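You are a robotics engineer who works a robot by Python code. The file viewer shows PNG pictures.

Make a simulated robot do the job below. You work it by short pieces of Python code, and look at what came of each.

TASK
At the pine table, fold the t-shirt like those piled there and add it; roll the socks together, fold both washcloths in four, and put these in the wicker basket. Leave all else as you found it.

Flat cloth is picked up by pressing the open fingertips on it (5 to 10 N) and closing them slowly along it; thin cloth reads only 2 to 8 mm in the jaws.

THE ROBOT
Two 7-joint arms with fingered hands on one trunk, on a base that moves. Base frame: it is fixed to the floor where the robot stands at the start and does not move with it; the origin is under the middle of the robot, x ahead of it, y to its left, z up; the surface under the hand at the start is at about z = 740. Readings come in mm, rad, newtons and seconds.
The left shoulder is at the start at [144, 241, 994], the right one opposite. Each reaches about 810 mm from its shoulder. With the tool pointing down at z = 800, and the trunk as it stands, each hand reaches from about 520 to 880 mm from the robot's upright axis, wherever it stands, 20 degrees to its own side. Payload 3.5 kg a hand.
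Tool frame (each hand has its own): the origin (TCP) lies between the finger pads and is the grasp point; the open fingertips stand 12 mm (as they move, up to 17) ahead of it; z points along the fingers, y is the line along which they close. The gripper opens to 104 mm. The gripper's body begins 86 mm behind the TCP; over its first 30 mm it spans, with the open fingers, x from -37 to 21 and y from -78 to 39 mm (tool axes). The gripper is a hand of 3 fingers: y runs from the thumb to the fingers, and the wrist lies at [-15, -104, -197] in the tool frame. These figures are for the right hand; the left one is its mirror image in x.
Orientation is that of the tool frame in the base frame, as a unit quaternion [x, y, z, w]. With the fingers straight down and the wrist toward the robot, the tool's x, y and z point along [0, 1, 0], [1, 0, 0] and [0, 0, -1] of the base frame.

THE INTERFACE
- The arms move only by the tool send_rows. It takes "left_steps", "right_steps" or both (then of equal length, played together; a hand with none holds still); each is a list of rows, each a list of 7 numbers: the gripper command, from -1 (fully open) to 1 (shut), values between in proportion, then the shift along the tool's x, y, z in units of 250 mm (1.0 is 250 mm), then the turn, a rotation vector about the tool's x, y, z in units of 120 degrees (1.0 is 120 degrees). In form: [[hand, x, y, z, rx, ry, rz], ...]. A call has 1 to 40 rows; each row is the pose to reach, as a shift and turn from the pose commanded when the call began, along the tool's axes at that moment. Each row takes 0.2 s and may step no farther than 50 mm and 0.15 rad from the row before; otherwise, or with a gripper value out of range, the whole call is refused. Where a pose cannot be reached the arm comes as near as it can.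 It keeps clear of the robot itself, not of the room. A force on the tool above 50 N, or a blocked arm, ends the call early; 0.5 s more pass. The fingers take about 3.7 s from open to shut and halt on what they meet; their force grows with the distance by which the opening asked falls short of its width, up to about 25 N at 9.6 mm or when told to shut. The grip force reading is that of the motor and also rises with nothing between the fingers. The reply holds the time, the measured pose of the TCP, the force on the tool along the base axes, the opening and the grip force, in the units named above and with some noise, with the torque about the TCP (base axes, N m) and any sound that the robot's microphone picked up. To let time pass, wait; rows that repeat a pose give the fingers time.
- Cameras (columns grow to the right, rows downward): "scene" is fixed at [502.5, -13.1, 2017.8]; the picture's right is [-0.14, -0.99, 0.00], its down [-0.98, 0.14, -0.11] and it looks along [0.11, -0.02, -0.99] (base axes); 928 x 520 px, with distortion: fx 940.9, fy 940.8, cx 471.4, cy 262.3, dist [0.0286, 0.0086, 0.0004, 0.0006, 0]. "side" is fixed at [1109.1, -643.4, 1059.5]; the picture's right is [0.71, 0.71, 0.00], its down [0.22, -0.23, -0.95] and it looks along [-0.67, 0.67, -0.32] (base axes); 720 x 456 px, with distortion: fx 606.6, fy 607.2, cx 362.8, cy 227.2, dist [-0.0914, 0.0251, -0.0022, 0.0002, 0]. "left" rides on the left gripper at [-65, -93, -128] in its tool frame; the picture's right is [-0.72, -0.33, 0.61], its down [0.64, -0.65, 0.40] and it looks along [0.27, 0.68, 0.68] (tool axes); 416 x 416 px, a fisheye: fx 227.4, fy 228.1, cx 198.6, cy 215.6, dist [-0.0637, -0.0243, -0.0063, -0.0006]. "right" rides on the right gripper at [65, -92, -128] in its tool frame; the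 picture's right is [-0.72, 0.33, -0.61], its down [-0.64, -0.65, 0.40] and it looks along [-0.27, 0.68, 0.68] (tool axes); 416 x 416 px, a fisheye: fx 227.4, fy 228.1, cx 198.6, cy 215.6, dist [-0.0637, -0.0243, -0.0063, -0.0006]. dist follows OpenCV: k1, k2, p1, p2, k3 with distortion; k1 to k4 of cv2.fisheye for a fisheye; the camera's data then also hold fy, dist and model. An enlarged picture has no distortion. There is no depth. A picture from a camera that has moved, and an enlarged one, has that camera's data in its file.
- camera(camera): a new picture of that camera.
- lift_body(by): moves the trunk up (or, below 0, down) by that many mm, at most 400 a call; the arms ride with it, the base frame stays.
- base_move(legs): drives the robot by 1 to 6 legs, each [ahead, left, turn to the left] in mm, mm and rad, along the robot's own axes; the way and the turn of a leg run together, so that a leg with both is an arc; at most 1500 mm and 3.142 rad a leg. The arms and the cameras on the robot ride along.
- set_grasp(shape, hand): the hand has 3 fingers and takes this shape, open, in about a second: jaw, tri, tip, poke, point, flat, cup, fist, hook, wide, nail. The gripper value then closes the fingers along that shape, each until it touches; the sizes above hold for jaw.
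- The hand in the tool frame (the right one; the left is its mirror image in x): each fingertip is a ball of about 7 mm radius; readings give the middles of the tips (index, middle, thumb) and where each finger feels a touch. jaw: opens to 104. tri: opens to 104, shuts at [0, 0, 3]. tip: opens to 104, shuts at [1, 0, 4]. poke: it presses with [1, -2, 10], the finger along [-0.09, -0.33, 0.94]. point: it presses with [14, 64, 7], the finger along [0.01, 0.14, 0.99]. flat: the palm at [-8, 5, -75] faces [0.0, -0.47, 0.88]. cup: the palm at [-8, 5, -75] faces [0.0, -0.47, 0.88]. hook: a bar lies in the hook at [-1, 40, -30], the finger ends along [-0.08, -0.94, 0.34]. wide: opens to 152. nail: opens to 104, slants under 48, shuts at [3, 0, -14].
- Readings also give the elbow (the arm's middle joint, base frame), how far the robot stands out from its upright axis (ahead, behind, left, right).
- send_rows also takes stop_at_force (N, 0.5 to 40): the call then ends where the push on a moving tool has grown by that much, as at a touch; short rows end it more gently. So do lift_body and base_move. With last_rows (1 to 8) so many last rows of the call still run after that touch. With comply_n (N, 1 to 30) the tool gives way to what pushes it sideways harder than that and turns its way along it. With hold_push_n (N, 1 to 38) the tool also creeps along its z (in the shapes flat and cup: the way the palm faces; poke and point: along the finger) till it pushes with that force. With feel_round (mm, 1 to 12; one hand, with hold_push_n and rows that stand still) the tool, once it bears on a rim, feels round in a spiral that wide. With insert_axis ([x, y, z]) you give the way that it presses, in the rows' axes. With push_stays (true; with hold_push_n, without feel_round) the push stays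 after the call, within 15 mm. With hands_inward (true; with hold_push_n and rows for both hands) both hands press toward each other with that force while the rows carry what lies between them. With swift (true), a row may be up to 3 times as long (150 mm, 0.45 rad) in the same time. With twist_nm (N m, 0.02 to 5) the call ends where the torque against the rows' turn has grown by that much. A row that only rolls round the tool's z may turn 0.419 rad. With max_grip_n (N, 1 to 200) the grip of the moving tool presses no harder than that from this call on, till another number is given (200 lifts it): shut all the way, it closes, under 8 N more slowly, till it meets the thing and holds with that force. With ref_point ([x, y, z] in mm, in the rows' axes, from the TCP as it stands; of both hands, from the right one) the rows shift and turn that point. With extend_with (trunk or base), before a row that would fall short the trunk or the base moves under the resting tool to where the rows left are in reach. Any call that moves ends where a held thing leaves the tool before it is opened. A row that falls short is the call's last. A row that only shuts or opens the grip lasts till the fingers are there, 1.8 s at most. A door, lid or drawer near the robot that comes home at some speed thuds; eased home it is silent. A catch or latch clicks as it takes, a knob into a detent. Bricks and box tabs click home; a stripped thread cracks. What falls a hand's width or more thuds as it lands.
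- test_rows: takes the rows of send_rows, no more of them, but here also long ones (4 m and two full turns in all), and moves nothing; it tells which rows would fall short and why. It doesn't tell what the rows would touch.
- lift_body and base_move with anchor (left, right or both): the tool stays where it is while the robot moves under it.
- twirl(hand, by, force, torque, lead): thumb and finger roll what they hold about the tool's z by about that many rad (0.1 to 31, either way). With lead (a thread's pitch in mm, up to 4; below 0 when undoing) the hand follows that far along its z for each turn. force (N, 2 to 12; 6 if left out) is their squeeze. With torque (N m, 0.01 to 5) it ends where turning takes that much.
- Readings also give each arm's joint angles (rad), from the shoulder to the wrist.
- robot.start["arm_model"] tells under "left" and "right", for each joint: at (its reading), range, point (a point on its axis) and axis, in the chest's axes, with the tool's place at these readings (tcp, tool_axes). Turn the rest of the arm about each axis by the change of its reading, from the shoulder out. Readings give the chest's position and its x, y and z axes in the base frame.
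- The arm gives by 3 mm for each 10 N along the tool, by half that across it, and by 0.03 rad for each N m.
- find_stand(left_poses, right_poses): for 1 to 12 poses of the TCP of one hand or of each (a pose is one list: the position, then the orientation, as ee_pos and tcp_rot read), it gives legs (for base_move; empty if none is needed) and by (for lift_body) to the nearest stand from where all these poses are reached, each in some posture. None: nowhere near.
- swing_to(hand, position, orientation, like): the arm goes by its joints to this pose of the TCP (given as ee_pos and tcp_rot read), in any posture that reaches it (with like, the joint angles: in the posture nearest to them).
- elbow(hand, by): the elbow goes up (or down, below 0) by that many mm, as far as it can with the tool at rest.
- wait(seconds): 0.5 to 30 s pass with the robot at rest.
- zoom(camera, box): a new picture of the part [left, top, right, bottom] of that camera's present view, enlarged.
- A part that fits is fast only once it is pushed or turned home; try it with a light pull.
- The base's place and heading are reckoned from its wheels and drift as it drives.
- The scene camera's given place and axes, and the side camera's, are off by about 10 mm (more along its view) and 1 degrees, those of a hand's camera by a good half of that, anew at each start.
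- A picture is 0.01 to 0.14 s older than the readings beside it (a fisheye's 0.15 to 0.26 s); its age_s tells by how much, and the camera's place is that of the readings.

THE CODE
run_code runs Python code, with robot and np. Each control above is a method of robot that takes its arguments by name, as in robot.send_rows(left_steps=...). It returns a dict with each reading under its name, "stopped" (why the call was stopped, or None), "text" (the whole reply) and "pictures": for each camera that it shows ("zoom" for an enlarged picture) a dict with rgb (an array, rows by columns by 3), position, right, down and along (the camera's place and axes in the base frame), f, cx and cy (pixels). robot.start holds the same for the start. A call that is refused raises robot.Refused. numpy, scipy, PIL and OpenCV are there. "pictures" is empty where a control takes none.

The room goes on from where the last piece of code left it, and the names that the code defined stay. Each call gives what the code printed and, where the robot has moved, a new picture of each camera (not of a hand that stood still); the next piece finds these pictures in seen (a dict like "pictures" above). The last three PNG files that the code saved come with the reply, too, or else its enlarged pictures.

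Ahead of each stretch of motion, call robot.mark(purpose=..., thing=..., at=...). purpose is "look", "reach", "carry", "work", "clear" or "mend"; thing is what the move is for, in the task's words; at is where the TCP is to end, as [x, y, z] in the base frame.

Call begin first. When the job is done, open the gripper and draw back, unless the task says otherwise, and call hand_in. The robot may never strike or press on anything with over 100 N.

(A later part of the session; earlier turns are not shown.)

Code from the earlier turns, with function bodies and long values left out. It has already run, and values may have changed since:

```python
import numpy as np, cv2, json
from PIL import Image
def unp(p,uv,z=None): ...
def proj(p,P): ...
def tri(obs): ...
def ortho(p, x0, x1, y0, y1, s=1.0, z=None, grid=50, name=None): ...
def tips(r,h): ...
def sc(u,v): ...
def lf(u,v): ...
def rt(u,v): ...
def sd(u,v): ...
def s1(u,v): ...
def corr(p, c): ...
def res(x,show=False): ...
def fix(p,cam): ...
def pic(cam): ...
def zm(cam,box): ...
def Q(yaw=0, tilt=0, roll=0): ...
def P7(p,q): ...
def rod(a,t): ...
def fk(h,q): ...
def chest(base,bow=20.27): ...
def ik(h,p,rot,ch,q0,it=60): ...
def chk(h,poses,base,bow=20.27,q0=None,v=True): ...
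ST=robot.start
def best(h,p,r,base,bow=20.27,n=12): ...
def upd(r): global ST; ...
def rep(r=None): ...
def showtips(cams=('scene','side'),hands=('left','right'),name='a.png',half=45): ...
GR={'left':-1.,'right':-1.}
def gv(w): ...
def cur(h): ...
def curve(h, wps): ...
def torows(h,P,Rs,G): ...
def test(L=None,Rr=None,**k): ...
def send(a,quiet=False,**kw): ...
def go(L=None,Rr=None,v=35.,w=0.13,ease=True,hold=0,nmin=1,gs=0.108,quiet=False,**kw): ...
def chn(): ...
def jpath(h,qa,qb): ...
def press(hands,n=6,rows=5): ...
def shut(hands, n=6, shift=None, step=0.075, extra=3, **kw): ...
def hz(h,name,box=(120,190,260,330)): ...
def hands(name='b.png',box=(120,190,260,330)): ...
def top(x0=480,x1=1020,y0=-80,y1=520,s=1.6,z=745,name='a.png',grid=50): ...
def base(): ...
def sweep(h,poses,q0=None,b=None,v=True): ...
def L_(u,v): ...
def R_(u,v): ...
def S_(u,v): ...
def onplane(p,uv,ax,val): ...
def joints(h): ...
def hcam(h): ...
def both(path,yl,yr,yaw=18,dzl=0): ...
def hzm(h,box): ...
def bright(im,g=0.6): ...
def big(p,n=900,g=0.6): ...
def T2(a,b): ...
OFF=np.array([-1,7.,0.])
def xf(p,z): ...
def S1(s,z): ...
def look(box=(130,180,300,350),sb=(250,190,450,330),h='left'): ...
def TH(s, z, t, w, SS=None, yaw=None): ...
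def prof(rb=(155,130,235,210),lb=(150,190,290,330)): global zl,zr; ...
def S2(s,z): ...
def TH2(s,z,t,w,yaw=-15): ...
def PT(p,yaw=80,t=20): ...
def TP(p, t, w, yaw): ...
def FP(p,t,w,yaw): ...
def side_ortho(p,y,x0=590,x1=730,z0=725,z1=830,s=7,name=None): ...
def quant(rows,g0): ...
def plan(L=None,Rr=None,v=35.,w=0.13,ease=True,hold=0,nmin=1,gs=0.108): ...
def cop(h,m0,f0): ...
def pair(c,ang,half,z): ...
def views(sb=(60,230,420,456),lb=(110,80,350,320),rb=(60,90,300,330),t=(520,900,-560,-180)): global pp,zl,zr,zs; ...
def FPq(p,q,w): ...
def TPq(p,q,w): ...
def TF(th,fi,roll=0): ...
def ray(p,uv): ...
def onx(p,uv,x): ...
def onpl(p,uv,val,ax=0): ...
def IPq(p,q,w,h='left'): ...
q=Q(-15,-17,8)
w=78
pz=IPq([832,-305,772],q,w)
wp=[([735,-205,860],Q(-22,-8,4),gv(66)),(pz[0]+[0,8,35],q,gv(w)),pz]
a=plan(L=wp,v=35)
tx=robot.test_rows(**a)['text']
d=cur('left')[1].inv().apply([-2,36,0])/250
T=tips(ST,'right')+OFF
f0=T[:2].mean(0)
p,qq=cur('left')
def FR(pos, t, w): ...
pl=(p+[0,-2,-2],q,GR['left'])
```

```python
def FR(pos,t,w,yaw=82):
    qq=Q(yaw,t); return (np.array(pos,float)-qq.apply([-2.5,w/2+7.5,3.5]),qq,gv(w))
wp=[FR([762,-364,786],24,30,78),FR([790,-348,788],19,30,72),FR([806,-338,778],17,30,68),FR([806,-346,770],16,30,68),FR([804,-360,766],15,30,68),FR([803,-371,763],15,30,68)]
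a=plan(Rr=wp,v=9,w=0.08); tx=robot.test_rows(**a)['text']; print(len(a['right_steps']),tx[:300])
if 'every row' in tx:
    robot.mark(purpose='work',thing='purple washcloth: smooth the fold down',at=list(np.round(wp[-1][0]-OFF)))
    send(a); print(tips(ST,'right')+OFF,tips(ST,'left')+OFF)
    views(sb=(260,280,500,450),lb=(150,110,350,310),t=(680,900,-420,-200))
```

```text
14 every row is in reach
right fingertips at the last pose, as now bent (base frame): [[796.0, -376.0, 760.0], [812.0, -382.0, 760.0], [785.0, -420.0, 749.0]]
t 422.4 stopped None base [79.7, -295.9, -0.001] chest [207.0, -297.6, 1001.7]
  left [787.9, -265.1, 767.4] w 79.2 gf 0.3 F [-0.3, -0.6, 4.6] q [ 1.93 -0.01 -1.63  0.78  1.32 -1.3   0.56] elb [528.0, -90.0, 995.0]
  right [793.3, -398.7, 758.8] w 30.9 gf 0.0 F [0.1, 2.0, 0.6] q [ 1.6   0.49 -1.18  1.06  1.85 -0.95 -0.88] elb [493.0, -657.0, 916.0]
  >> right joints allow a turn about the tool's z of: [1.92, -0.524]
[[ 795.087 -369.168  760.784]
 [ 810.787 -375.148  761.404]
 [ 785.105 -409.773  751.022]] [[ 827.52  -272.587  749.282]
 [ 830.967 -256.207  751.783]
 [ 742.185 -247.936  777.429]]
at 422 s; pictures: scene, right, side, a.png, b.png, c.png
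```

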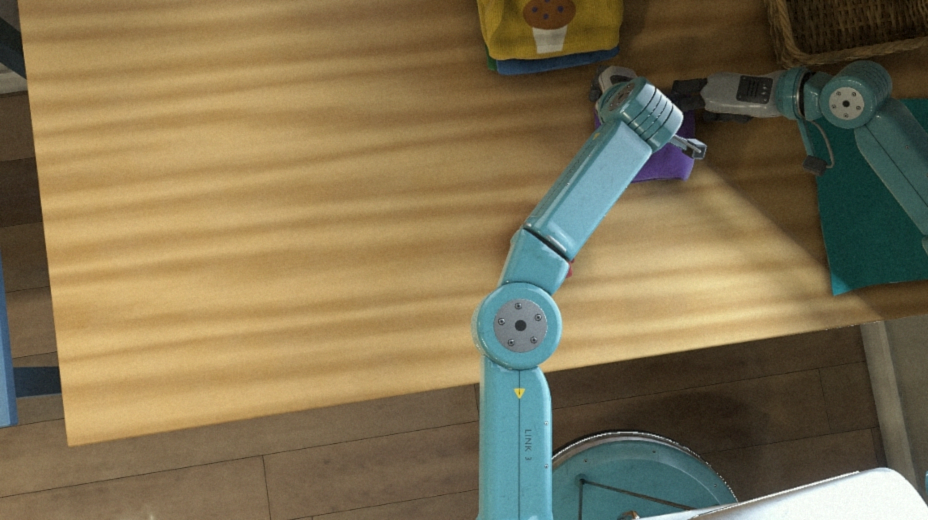

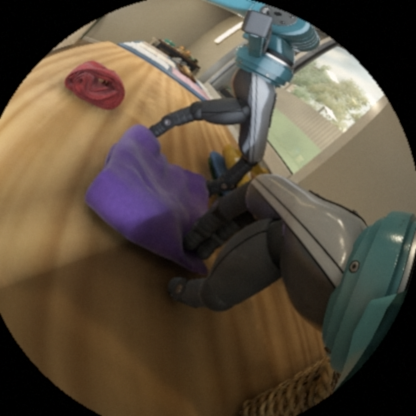

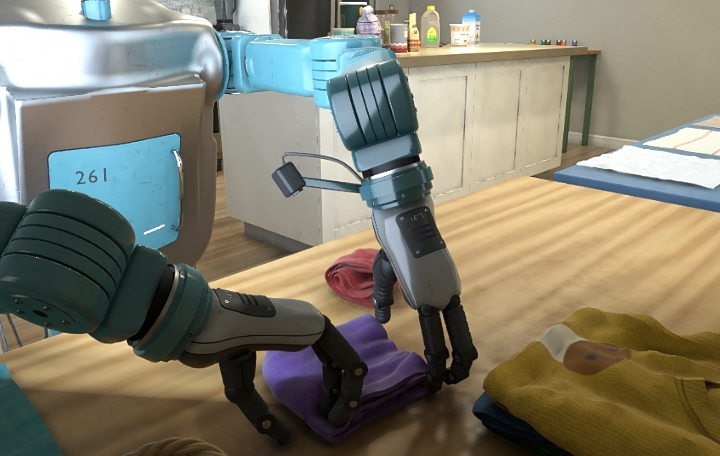

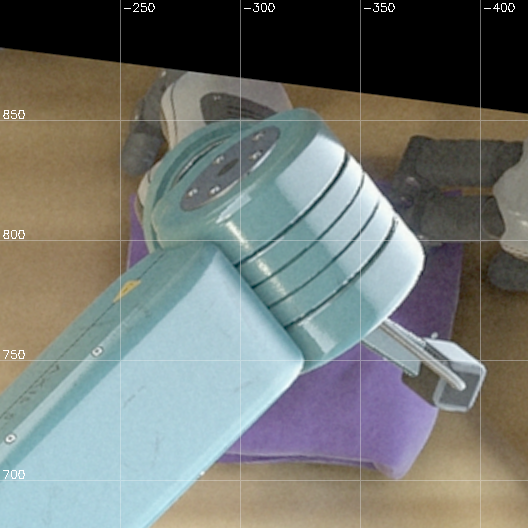

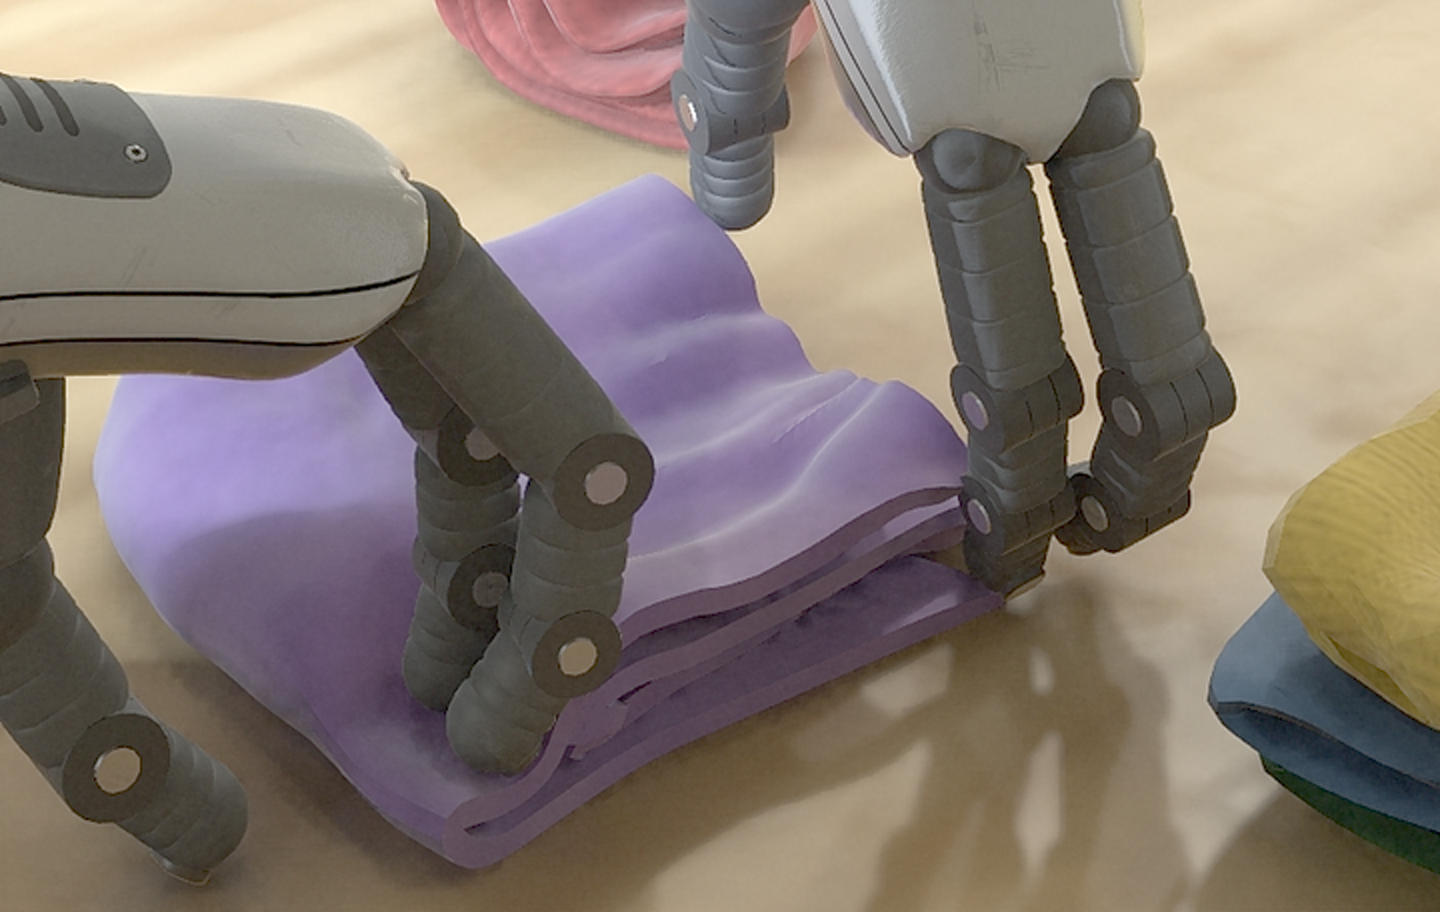

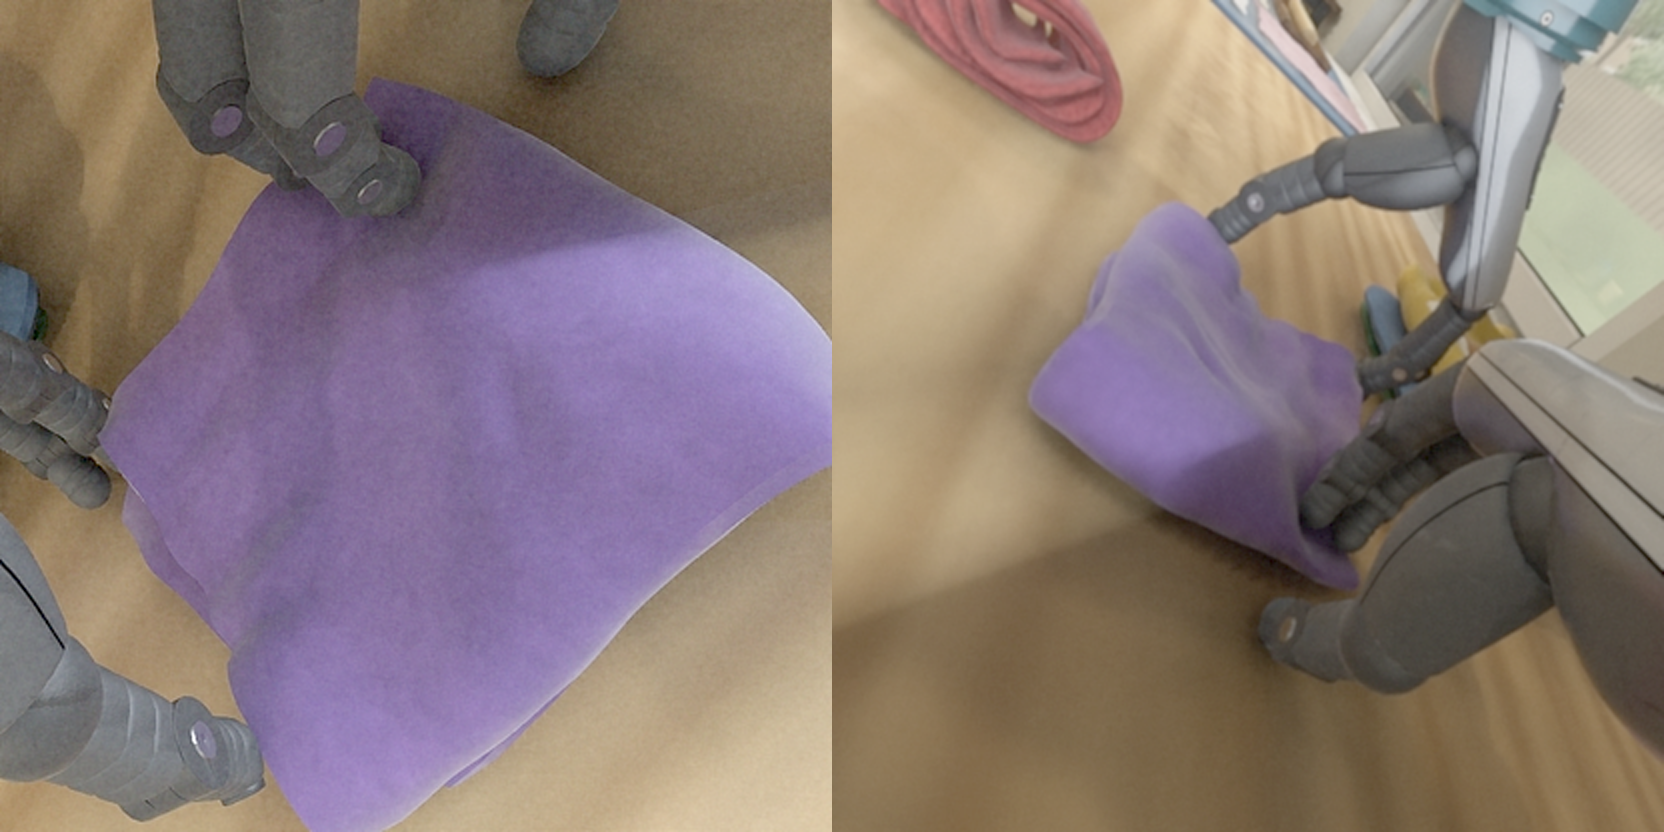

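```python
yc=-535
for b in([80,-296,0],):
  print('base',b)
  sweep('right',[([760,-430,830],Q(50,10)),([660,-570,800],Q(20,0)),([640,-580,754],Q(15,0)),([640,-450,754],Q(15,0)),([655,yc-65,790],Q(16,1)),([655,yc-65,754],Q(16,1)),([660,yc-65,870],Q(16,5)),([785,yc-65,865],Q(16,15)),([730,yc-65,825],Q(16,28)),([675,yc-65,762],Q(16,42))],b=b)
  sweep('left',[([740,-300,860],Q(-18,-5)),([655,yc+65,790],Q(-16,1)),([655,yc+65,754],Q(-16,1)),([660,yc+65,870],Q(-16,5)),([785,yc+65,865],Q(-16,15)),([730,yc+65,825],Q(-16,28)),([675,yc+65,762],Q(-16,42))],b=b)
print(robot.start['arm_model']['right'])
```

```text
base [80, -296, 0]
  right [ 760 -430  830] [] err 0 margin 0.99 j4 elbow [ 466. -713.  952.] q [ 1.71  0.71 -1.2   1.52  1.49 -0.97 -0.13]
  right [ 660 -570  800] [] err 0 margin 0.47 j4 elbow [ 360. -805.  965.] q [ 1.65  1.18 -1.23  2.04  1.2  -1.12  0.54]
  right [ 640 -580  754] [] err 0 margin 0.39 j4 elbow [ 339. -813.  951.] q [ 1.49  1.24 -1.23  2.12  1.03 -1.06  0.7 ]
  right [ 640 -450  754] [] err 0 margin 0.36 j4 elbow [ 432. -748.  933.] q [ 1.61  0.87 -1.36  2.16  0.83 -1.31  1.05]
  right [ 655 -600  790] [] err 0 margin 0.46 j4 elbow [ 336. -817.  966.] q [ 1.6   1.27 -1.22  2.06  1.17 -1.07  0.56]
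  right [ 655 -600  754] [] err 0 margin 0.47 j4 elbow [ 334. -815.  952.] q [ 1.47  1.26 -1.2   2.05  1.08 -1.    0.58]
  right [ 660 -600  870] [] err 0 margin 0.45 j4 elbow [ 338. -817.  981.] q [ 1.7   1.27 -1.08  2.06  1.28 -1.2   0.53]
  right [ 785 -600  865] [] err 0 margin 0.87 j4 elbow [ 402. -779.  958.] q [ 1.65  1.01 -1.08  1.64  1.16 -0.97  0.35]
  right [ 730 -600  825] [] err 0 margin 0.50 j4 elbow [ 322. -818.  944.] q [ 1.32  1.28 -1.02  2.01  0.75 -0.61  0.74]
  right [ 675 -600  762] [] err 0 margin 0.36 j4 elbow [ 258. -827.  917.] q [ 0.49  1.35 -0.59  2.15 -0.5  -0.43  1.73]
  left [ 740 -300  860] [] err 0 margin 0.62 j2 elbow [ 522.  -19. 1029.] q [ 2.03  0.21 -1.49  1.35  1.24 -1.32  0.86]
  left [ 655 -470  790] [] err 0 margin 0.18 j2 elbow [ 512. -149.  989.] q [ 1.91 -0.22 -1.58  1.3   0.92 -1.36  1.31]
  left [ 655 -470  754] [] err 0 margin 0.18 j2 elbow [ 509. -150.  958.] q [ 1.8  -0.22 -1.58  1.28  0.81 -1.35  1.31]
  left [ 660 -470  870] [] err 0 margin 0.20 j2 elbow [ 508. -145. 1044.] q [ 2.1  -0.21 -1.55  1.32  1.03 -1.38  1.31]
  left [ 785 -470  865] [] err 0 margin 0.10 j2 elbow [ 503. -172. 1007.] q [ 1.96 -0.3  -1.48  0.84  0.8  -1.1   1.03]
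  left [ 730 -470  825] [] err 0 margin 0.25 j2 elbow [ 513. -128.  943.] q [ 1.75 -0.15 -1.52  1.38  0.28 -1.29  1.38]
  left [ 675 -470  762] [] err 0 margin 0.28 j2 elbow [ 460. -119.  816.] q [ 1.27 -0.12 -1.47  1.56 -0.43 -1.35  1.37]
{'at': [0.35535, 1.89525, 0.28449, 2.38133, 1.47201, -1.11945, 0.98349], 'range': [[-1.15192, 2.96706], [-0.40143, 2.56563], [-2.56563, 2.56563], [0.03491, 2.51327], [-2.86234, 2.86234], [-2.00713, 2.00713], [-3.00197, 3.00197]], 'point': [[20.0, -173.5, 0.0], [20.0, -240.5, 0.0], [10.0, -326.3, 27.0], [9.7, -523.8, 106.9], [81.1, -474.0, 141.5], [201.6, -332.4, 176.6], [247.9, -332.3, 146.9]], 'axis': [[0.0, -1.0, 0.0], [-0.9375, 0.0, -0.348], [-0.1109, -0.9478, 0.2988], [-0.5796, 0.3059, 0.7553], [0.6367, 0.7485, 0.1855], [0.4489, -0.5554, 0.7], [0.8419, 0.0003, -0.5397]], 'slides': [False, False, False, False, False, False, False], 'tcp': [368.1, -317.1, 28.0], 'tool_axes': [[0.0005, 1.0, 0.0014], [0.9377, -0.001, 0.3476], [0.3476, 0.0011, -0.9377]]}
at 422 s; pictures: none, as the robot has not moved
```

```python
def evalb(b,v=False):
    out={}
    yc=-548
    PR=[([740,-560,860],Q(35,8)),([655,-730,800],Q(16,1)),([655,-730,754],Q(16,1)),([665,-725,880],Q(16,5)),([785,yc-65,870],Q(16,15)),([730,yc-65,825],Q(16,28)),([675,yc-65,762],Q(16,40))]
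    PL=[([740,-400,860],Q(-18,-5)),([655,-600,800],Q(-16,1)),([655,-600,754],Q(-16,1)),([665,-595,880],Q(-16,5)),([785,yc+65,870],Q(-16,15)),([730,yc+65,825],Q(-16,28)),([675,yc+65,762],Q(-16,40))]
    for h,PP in(('right',PR),('left',PL)):
        q=np.array(ST[h+'_joint angles']); c=chest(b,20.27); E=[];M=[];Y=[];Z=[]
        for p,r in PP:
            q,e,m,P=ik(h,p,r,c,q); E.append(e);M.append(m.min());Y.append(P[3][1]);Z.append(P[3][2])
            if v: print(h,p,round(e),m.min().round(2),m.argmin()+1,P[3].round(),q.round(2))
        out[h]=(round(max(E)),round(min(M),2),round(min(Y)),round(min(Z)))
    return out
for b in([120,-240,-0.44],[120,-240,-0.52],[100,-240,-0.44],[140,-230,-0.52],[130,-260,-0.44],[140,-220,-0.6],[100,-260,-0.35]):
    print(b,evalb(b))
```

```text
[120, -240, -0.44] {'right': (0, np.float64(0.69), -788, 838), 'left': (0, np.float64(0.23), -278, 804)}
[120, -240, -0.52] {'right': (0, np.float64(0.58), -777, 835), 'left': (0, np.float64(0.18), -282, 802)}
[100, -240, -0.44] {'right': (0, np.float64(0.67), -777, 838), 'left': (0, np.float64(0.24), -276, 806)}
[140, -230, -0.52] {'right': (0, np.float64(0.67), -778, 837), 'left': (0, np.float64(0.08), -285, 820)}
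[130, -260, -0.44] {'right': (0, np.float64(0.61), -812, 833), 'left': (0, np.float64(0.2), -282, 795)}
[140, -220, -0.6] {'right': (0, np.float64(0.51), -755, 840), 'left': (0, np.float64(0.02), -289, 833)}
[100, -260, -0.35] {'right': (0, np.float64(0.64), -806, 839), 'left': (0, np.float64(0.15), -276, 804)}
at 422 s; pictures: none, as the robot has not moved
```

```python
evalb([110,-240,-0.44],True)
pl,ql=cur('left'); pr,qr=cur('right')
L=[(pl+[4,1,18],ql,GR['left']),(pl+[0,-15,60],Q(-10,-12,6),gv(72)),([726,-385,855],Q(9,1,0),gv(56))]
Rr=[(pr+[0,-1,18],qr,GR['right']),(pr+[0,-30,62],Q(60,11),gv(40)),([775,-515,860],Q(41,1),gv(56))]
a=plan(L=L,Rr=Rr,v=30); tx=robot.test_rows(**a)['text']; print(len(a['right_steps']),tx[:600])
if 'every row' in tx and 'short' not in tx:
    robot.mark(purpose='clear',thing='purple washcloth (folded); on to the green one',at=[776,-522,860])
    r=send(a); print([l for l in r['text'].split('\n') if l.startswith('stands')])
    views(sb=(240,280,500,450),lb=(110,80,350,320),t=(480,880,-800,-200))
```

```text
right [740, -560, 860] 0 0.71 2 [ 375. -705.  976.] [ 1.83  0.31 -1.2   1.12  1.57 -1.08 -0.32]
right [655, -730, 800] 0 0.91 6 [ 279. -783.  950.] [ 1.7   0.72 -1.19  1.34  1.45 -1.1  -0.16]
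right [655, -730, 754] 0 0.97 6 [ 277. -779.  924.] [ 1.59  0.71 -1.16  1.33  1.4  -1.04 -0.19]
right [665, -725, 880] 0 0.81 6 [ 288. -781.  977.] [ 1.8   0.69 -1.1   1.33  1.48 -1.2  -0.14]
right [785, -613, 870] 0 0.71 2 [ 374. -706.  965.] [ 1.78  0.31 -1.12  1.06  1.29 -0.94 -0.05]
right [730, -613, 825] 0 0.94 4 [ 294. -760.  897.] [ 1.5   0.61 -1.08  1.57  1.04 -0.67  0.19]
right [675, -613, 762] 0 0.73 4 [ 213. -767.  838.] [ 1.13  0.77 -0.98  1.79  0.7  -0.33  0.34]
left [740, -400, 860] 0 0.54 6 [ 641.  -80. 1046.] [ 2.12  0.54 -1.6   1.69  1.21 -1.46  1.3 ]
left [655, -600, 800] 0 0.24 2 [ 575. -277. 1004.] [ 1.97 -0.16 -1.63  1.15  0.97 -1.48  1.51]
left [655, -600, 754] 0 0.24 2 [ 574. -277.  968.] [ 1.84 -0.16 -1.61  1.14  0.84 -1.46  1.52]
left [665, -595, 880] 0 0.27 2 [ 574. -268. 1055.] [ 2.14 -0.13 -1.61  1.18  1.06 -1.52  1.48]
left [785, -483, 870] 0 0.58 6 [ 637. -147. 1024.] [ 2.03  0.32 -1.58  1.53  0.77 -1.43  1.43]
left [730, -483, 825] 0 0.37 6 [ 637. -151.  975.] [ 1.87  0.31 -1.65  1.83  0.37 -1.64  1.69]
left [675, -483, 762] 0 0.26 6 [ 570. -149.  805.] [ 1.23  0.22 -1.38  1.9  -0.45 -1.74  1.39]
9 every row is in reach
left fingertips at the last pose, as now bent (base frame): [[774.0, -391.0, 850.0], [771.0, -374.0, 850.0], [681.0, -399.0, 850.0]]
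right fingertips at the last pose, as now bent (base frame): [[789.0, -504.0, 855.0], [801.0, -516.0, 855.0], [760.0, -536.0, 856.0]]
t 424.7 stopped None base [79.7, -295.9, -0.001] chest [208.0, -297.6, 1000.7]
  left [727.5, -391.9, 853.8] w 56.7 gf 0.0 F [-0.1, -0.2, -0.2] q [ 2.11 -0.16 -1.63  1.14  1.11 -1.49  1.48] elb [516.0, -134.0, 1045.0]
  right [776.7, -522.1, 859.0] w 54.0 gf 0.1 F [0.0, 1.1, -1.0] q [ 1.9   0.77 -1.32  1.35  1.6  -1.14 -0.15] elb [462.0, -728.0, 995.0]
  >> left joints allow a turn about the tool's z of: [1.745, -0.349] | right joints allow a turn about the tool's z of: [2.443, -0.873]
['stands out: [760.0, 240.0, 300.0, 500.0]']
at 425 s; pictures: scene, right, left, side, a.png, b.png, c.png
```

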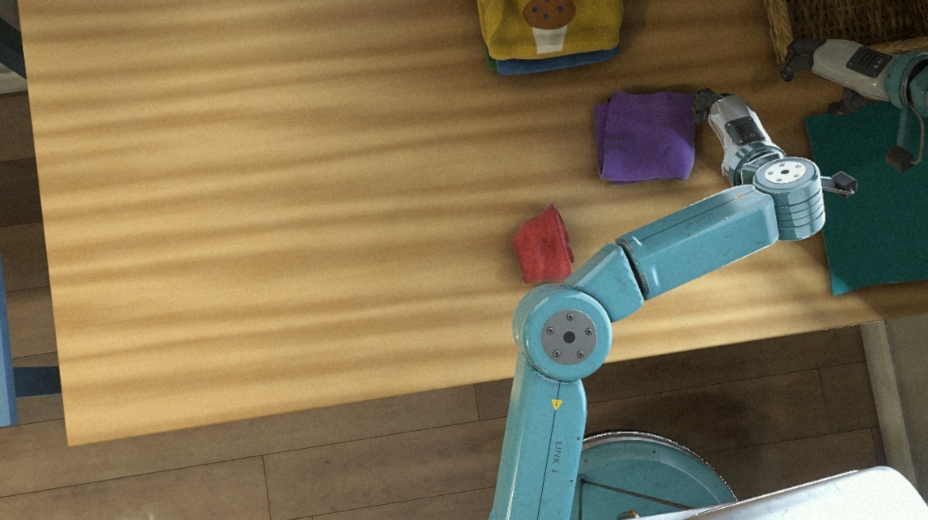

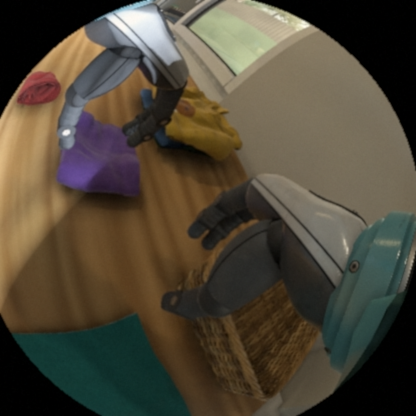

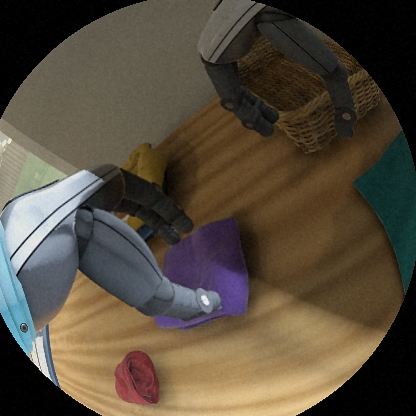

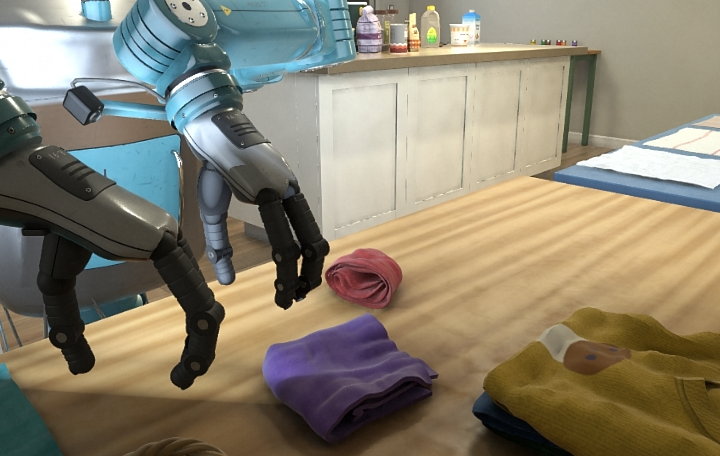

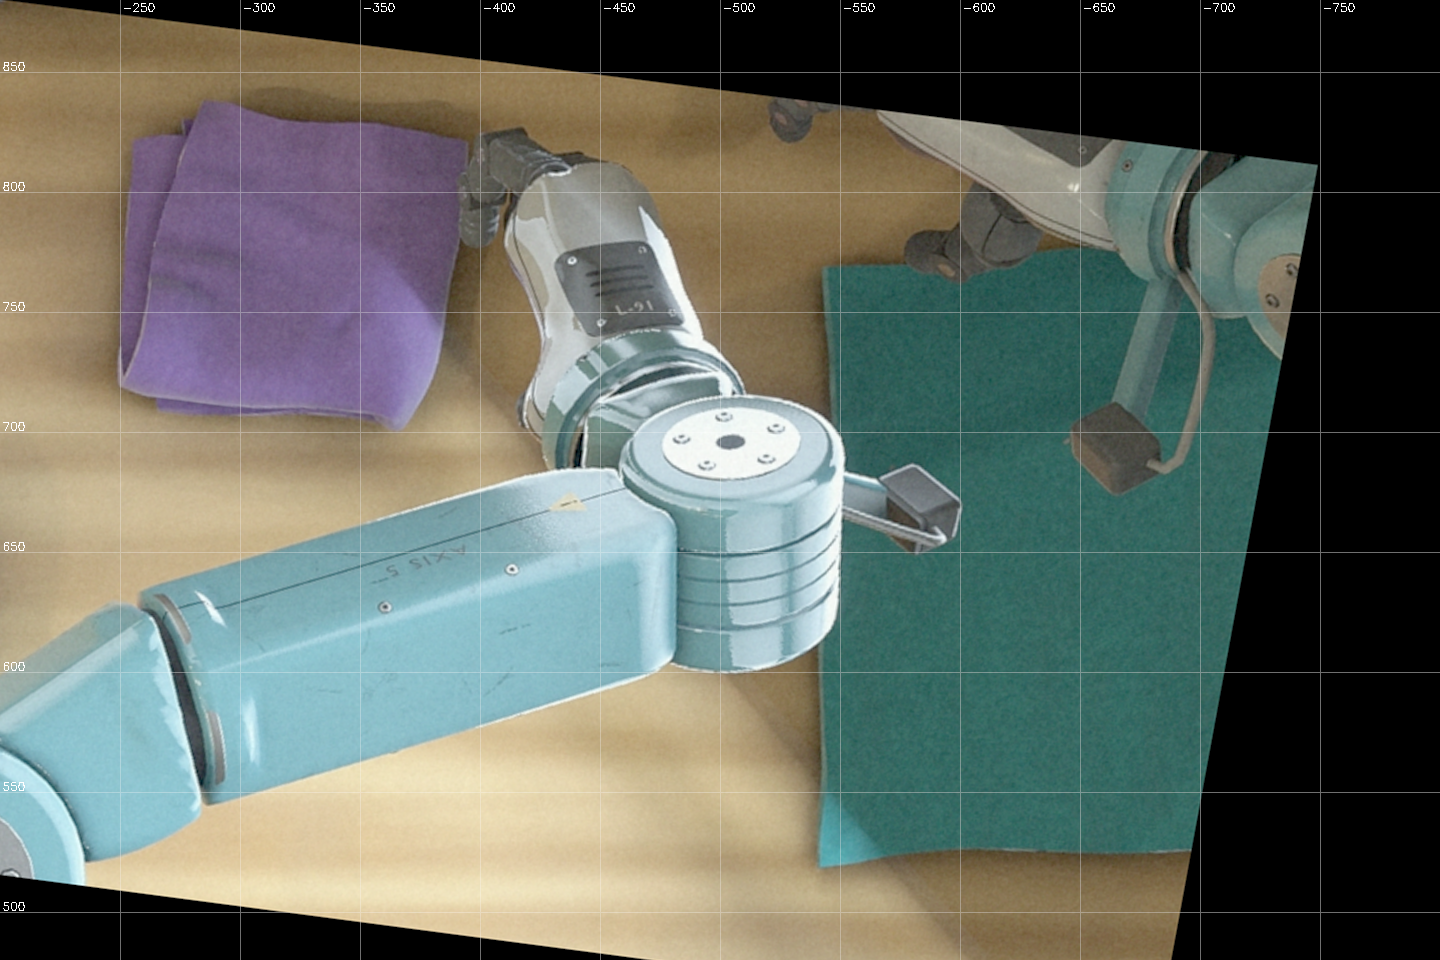

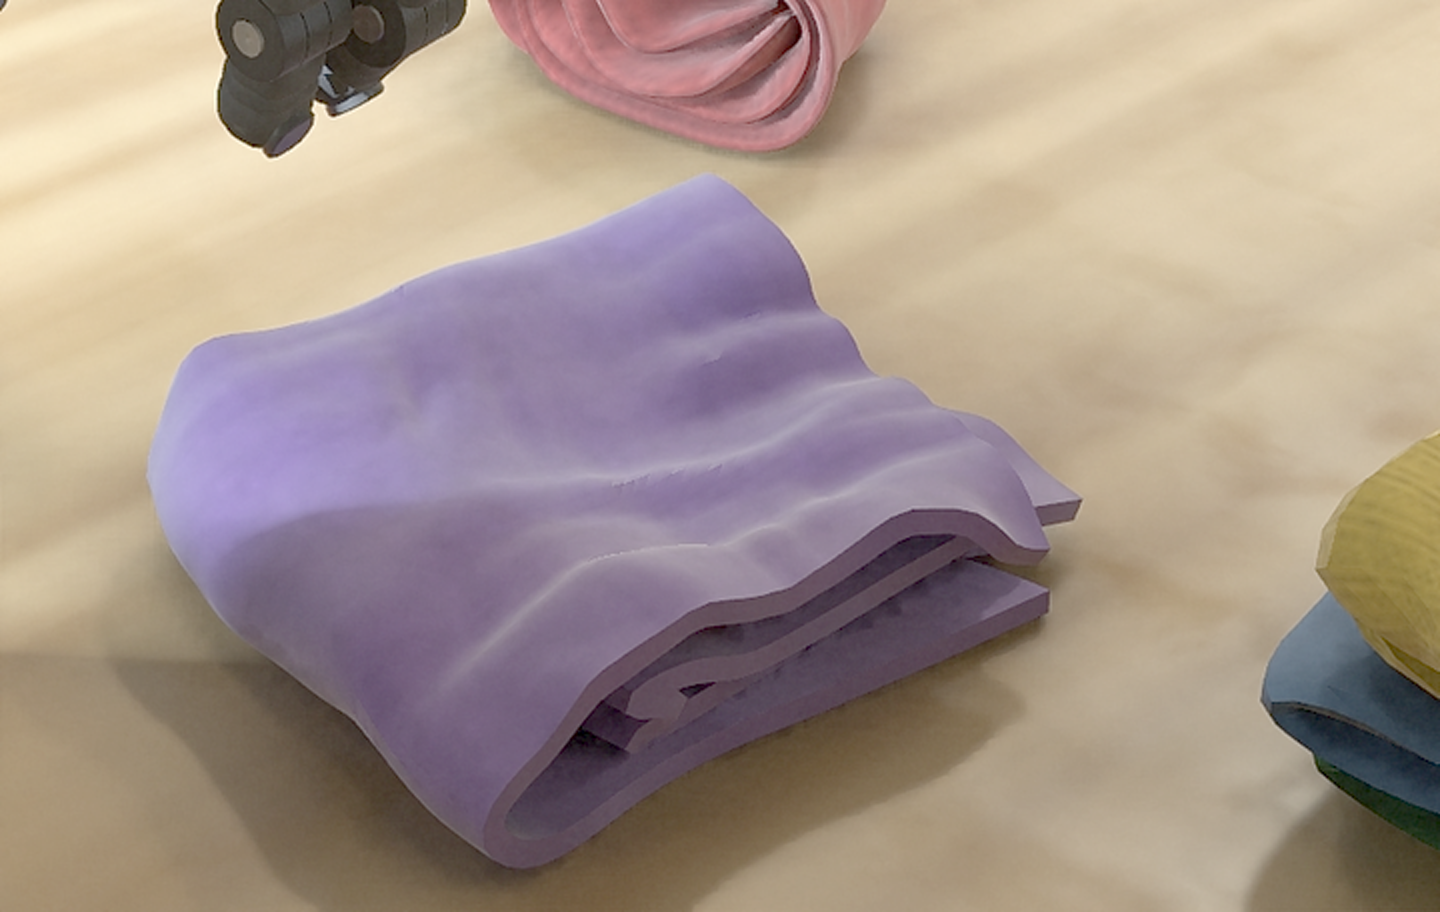

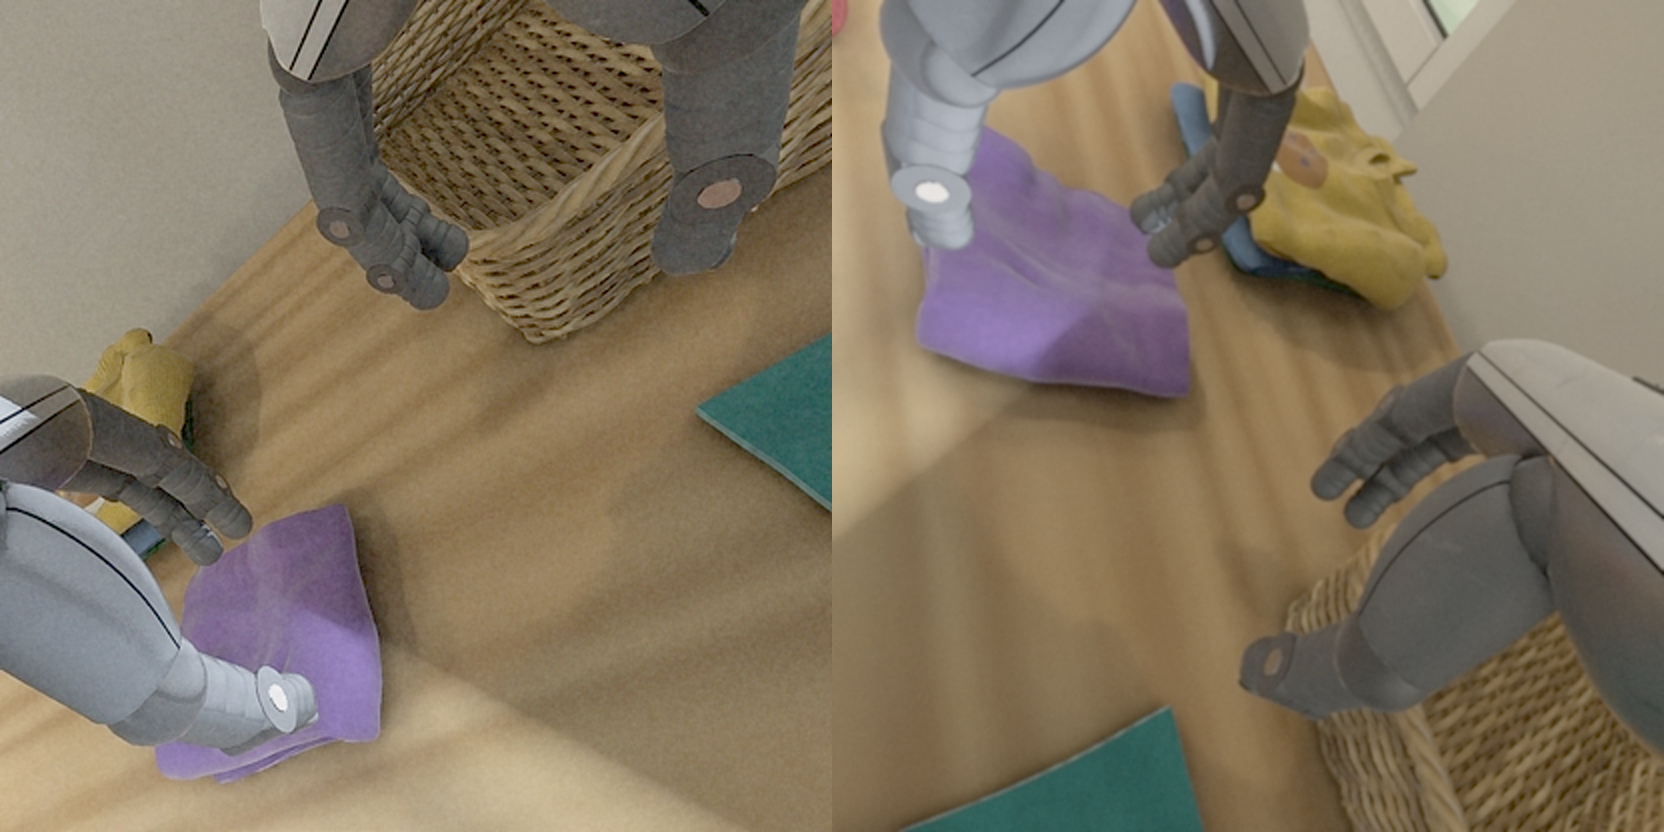

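```python
robot.mark(purpose='reach',thing='green washcloth',at=[655,-730,858])
r=upd(robot.base_move(legs=[[15,71,-0.44]])); rep(r); print([l for l in r['text'].split('\n') if l.startswith('stands')])
look(); showtips(cams=('scene','side'),hands=('left',),half=30)
zl=hcam('left'); zr=hcam('right'); Image.fromarray(np.hstack([big(zl,832,0.55),big(zr,832,0.55)])).save('c.png')
```

```text
t 426.5 stopped None base [113.0, -233.6, -0.437] chest [225.5, -285.6, 1000.7]
  left [657.2, -589.8, 853.7] w 57.1 gf 0.0 F [0.0, -0.7, 0.0] q [ 2.11 -0.16 -1.63  1.14  1.11 -1.49  1.48] elb [574.0, -267.0, 1045.0]
  right [646.7, -728.7, 859.0] w 54.0 gf 0.1 F [0.3, 0.6, -0.6] q [ 1.9   0.77 -1.32  1.35  1.61 -1.14 -0.15] elb [274.0, -783.0, 995.0]
['stands out: [760.0, 240.0, 300.0, 500.0]']
scene left mm/px 0.190
side left mm/px 0.090
at 426 s; pictures: scene, right, left, side, b.png, a.png, c.png
```

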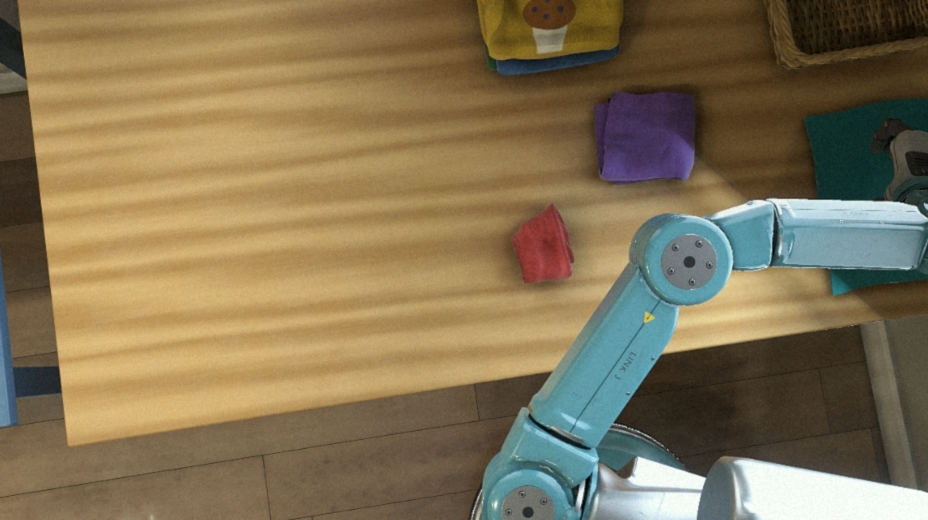

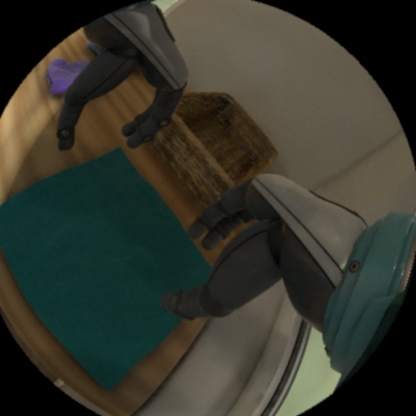

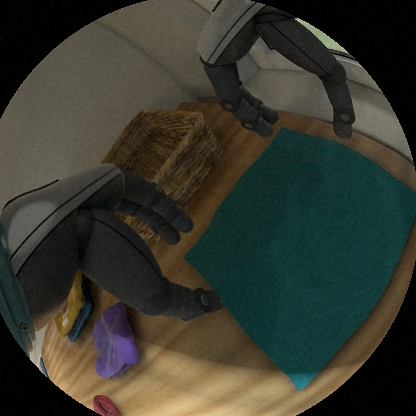

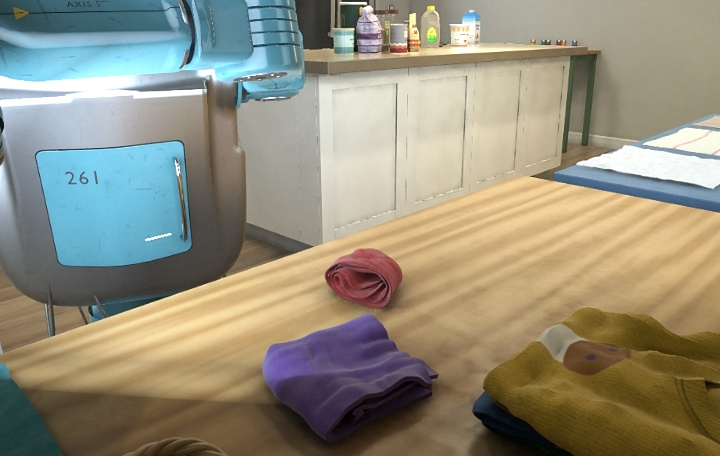

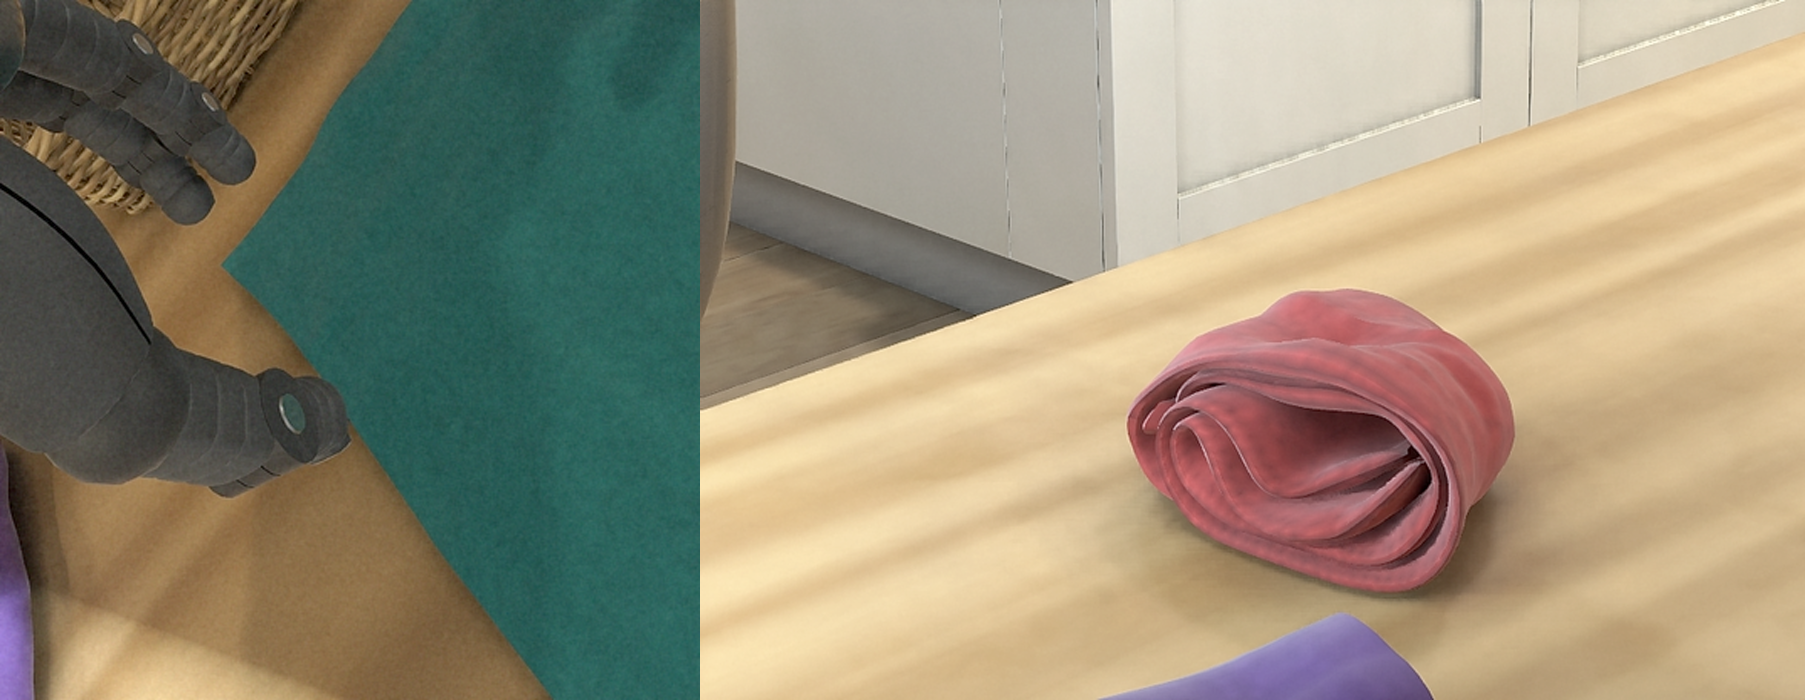

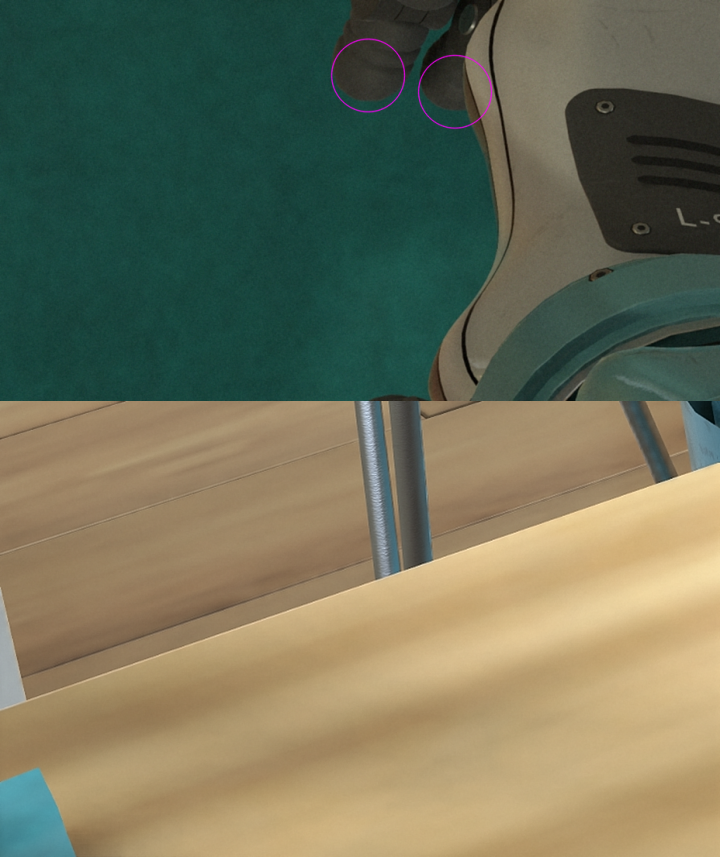

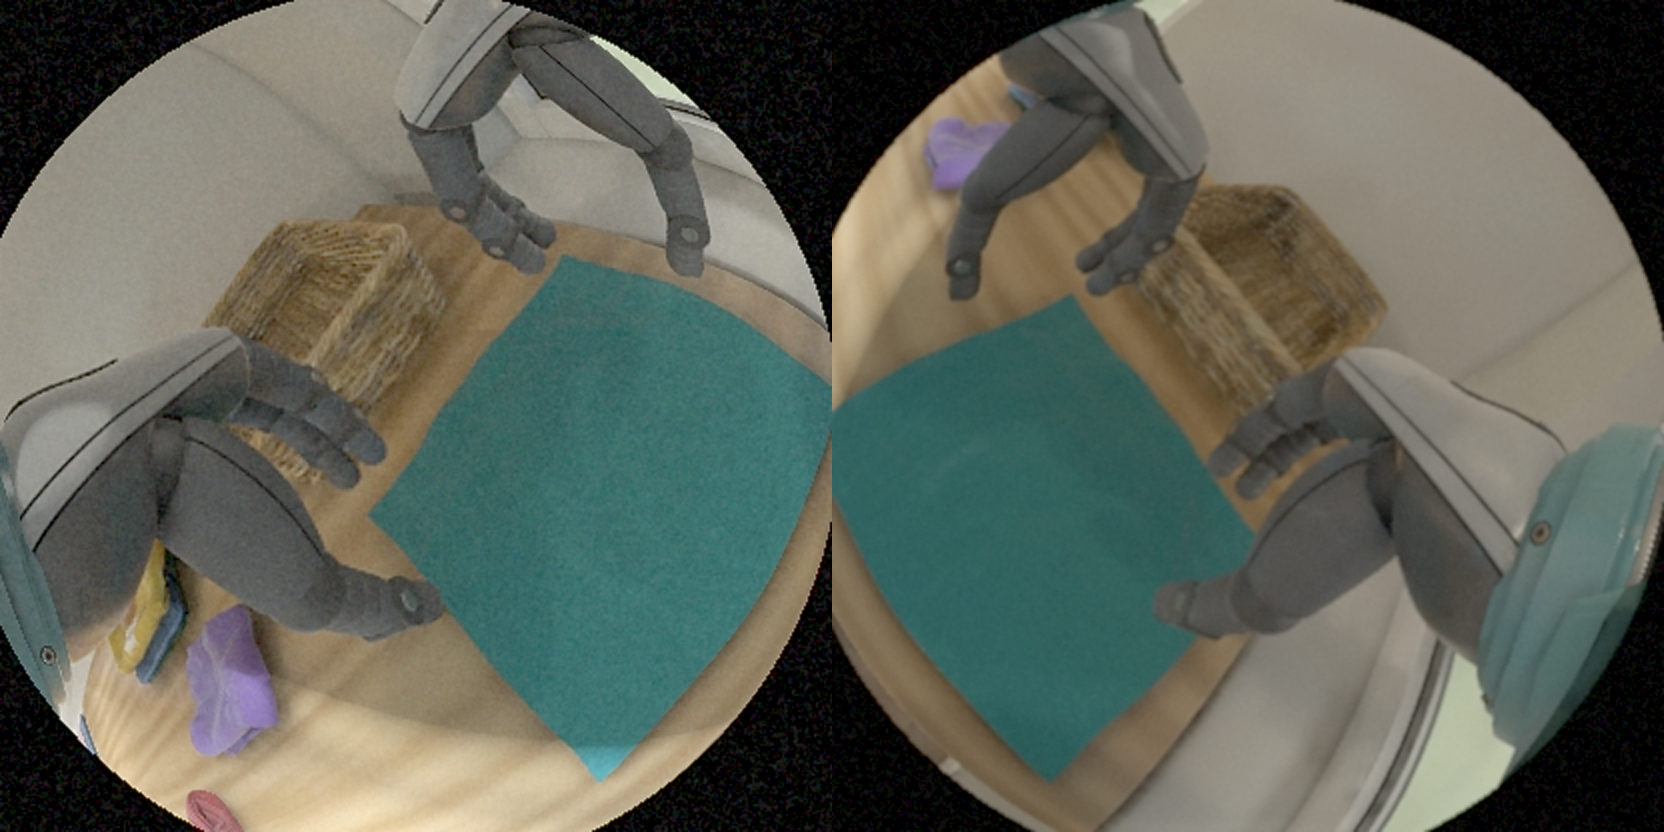

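```python
for nm,p,uv in[('L far-left',zl,(370,515)),('L near-left',zl,(600,780)),('L far-right',zl,(562,255)),('R far-left',zr,(1073-832,295)),('R near-right',zr,(1053-832,780))]:
    print(nm,unp(p,np.array(uv)/2,744).round())
ortho(zl,480,900,-850,-480,2,744,50,'a.png'); A=np.array(Image.open('a.png')); ortho(zr,480,900,-850,-480,2,744,50,'a.png'); B=np.array(Image.open('a.png'))
Image.fromarray(bright(np.hstack([A,B]),0.55)).save('a.png')
bl=hzm('left',[90,95,240,245]); br=hzm('right',[140,80,290,230]); Image.fromarray(np.hstack([big(bl,832,0.5),big(br,832,0.5)])).save('c.png')
```

```text
L far-left [[ 766. -542.  744.]]
L near-left [[ 514. -536.  744.]]
L far-right [[ 769. -789.  744.]]
R far-left [[ 769. -542.  744.]]
R near-right [[ 518. -789.  744.]]
at 426 s; pictures: a.png, c.png
```

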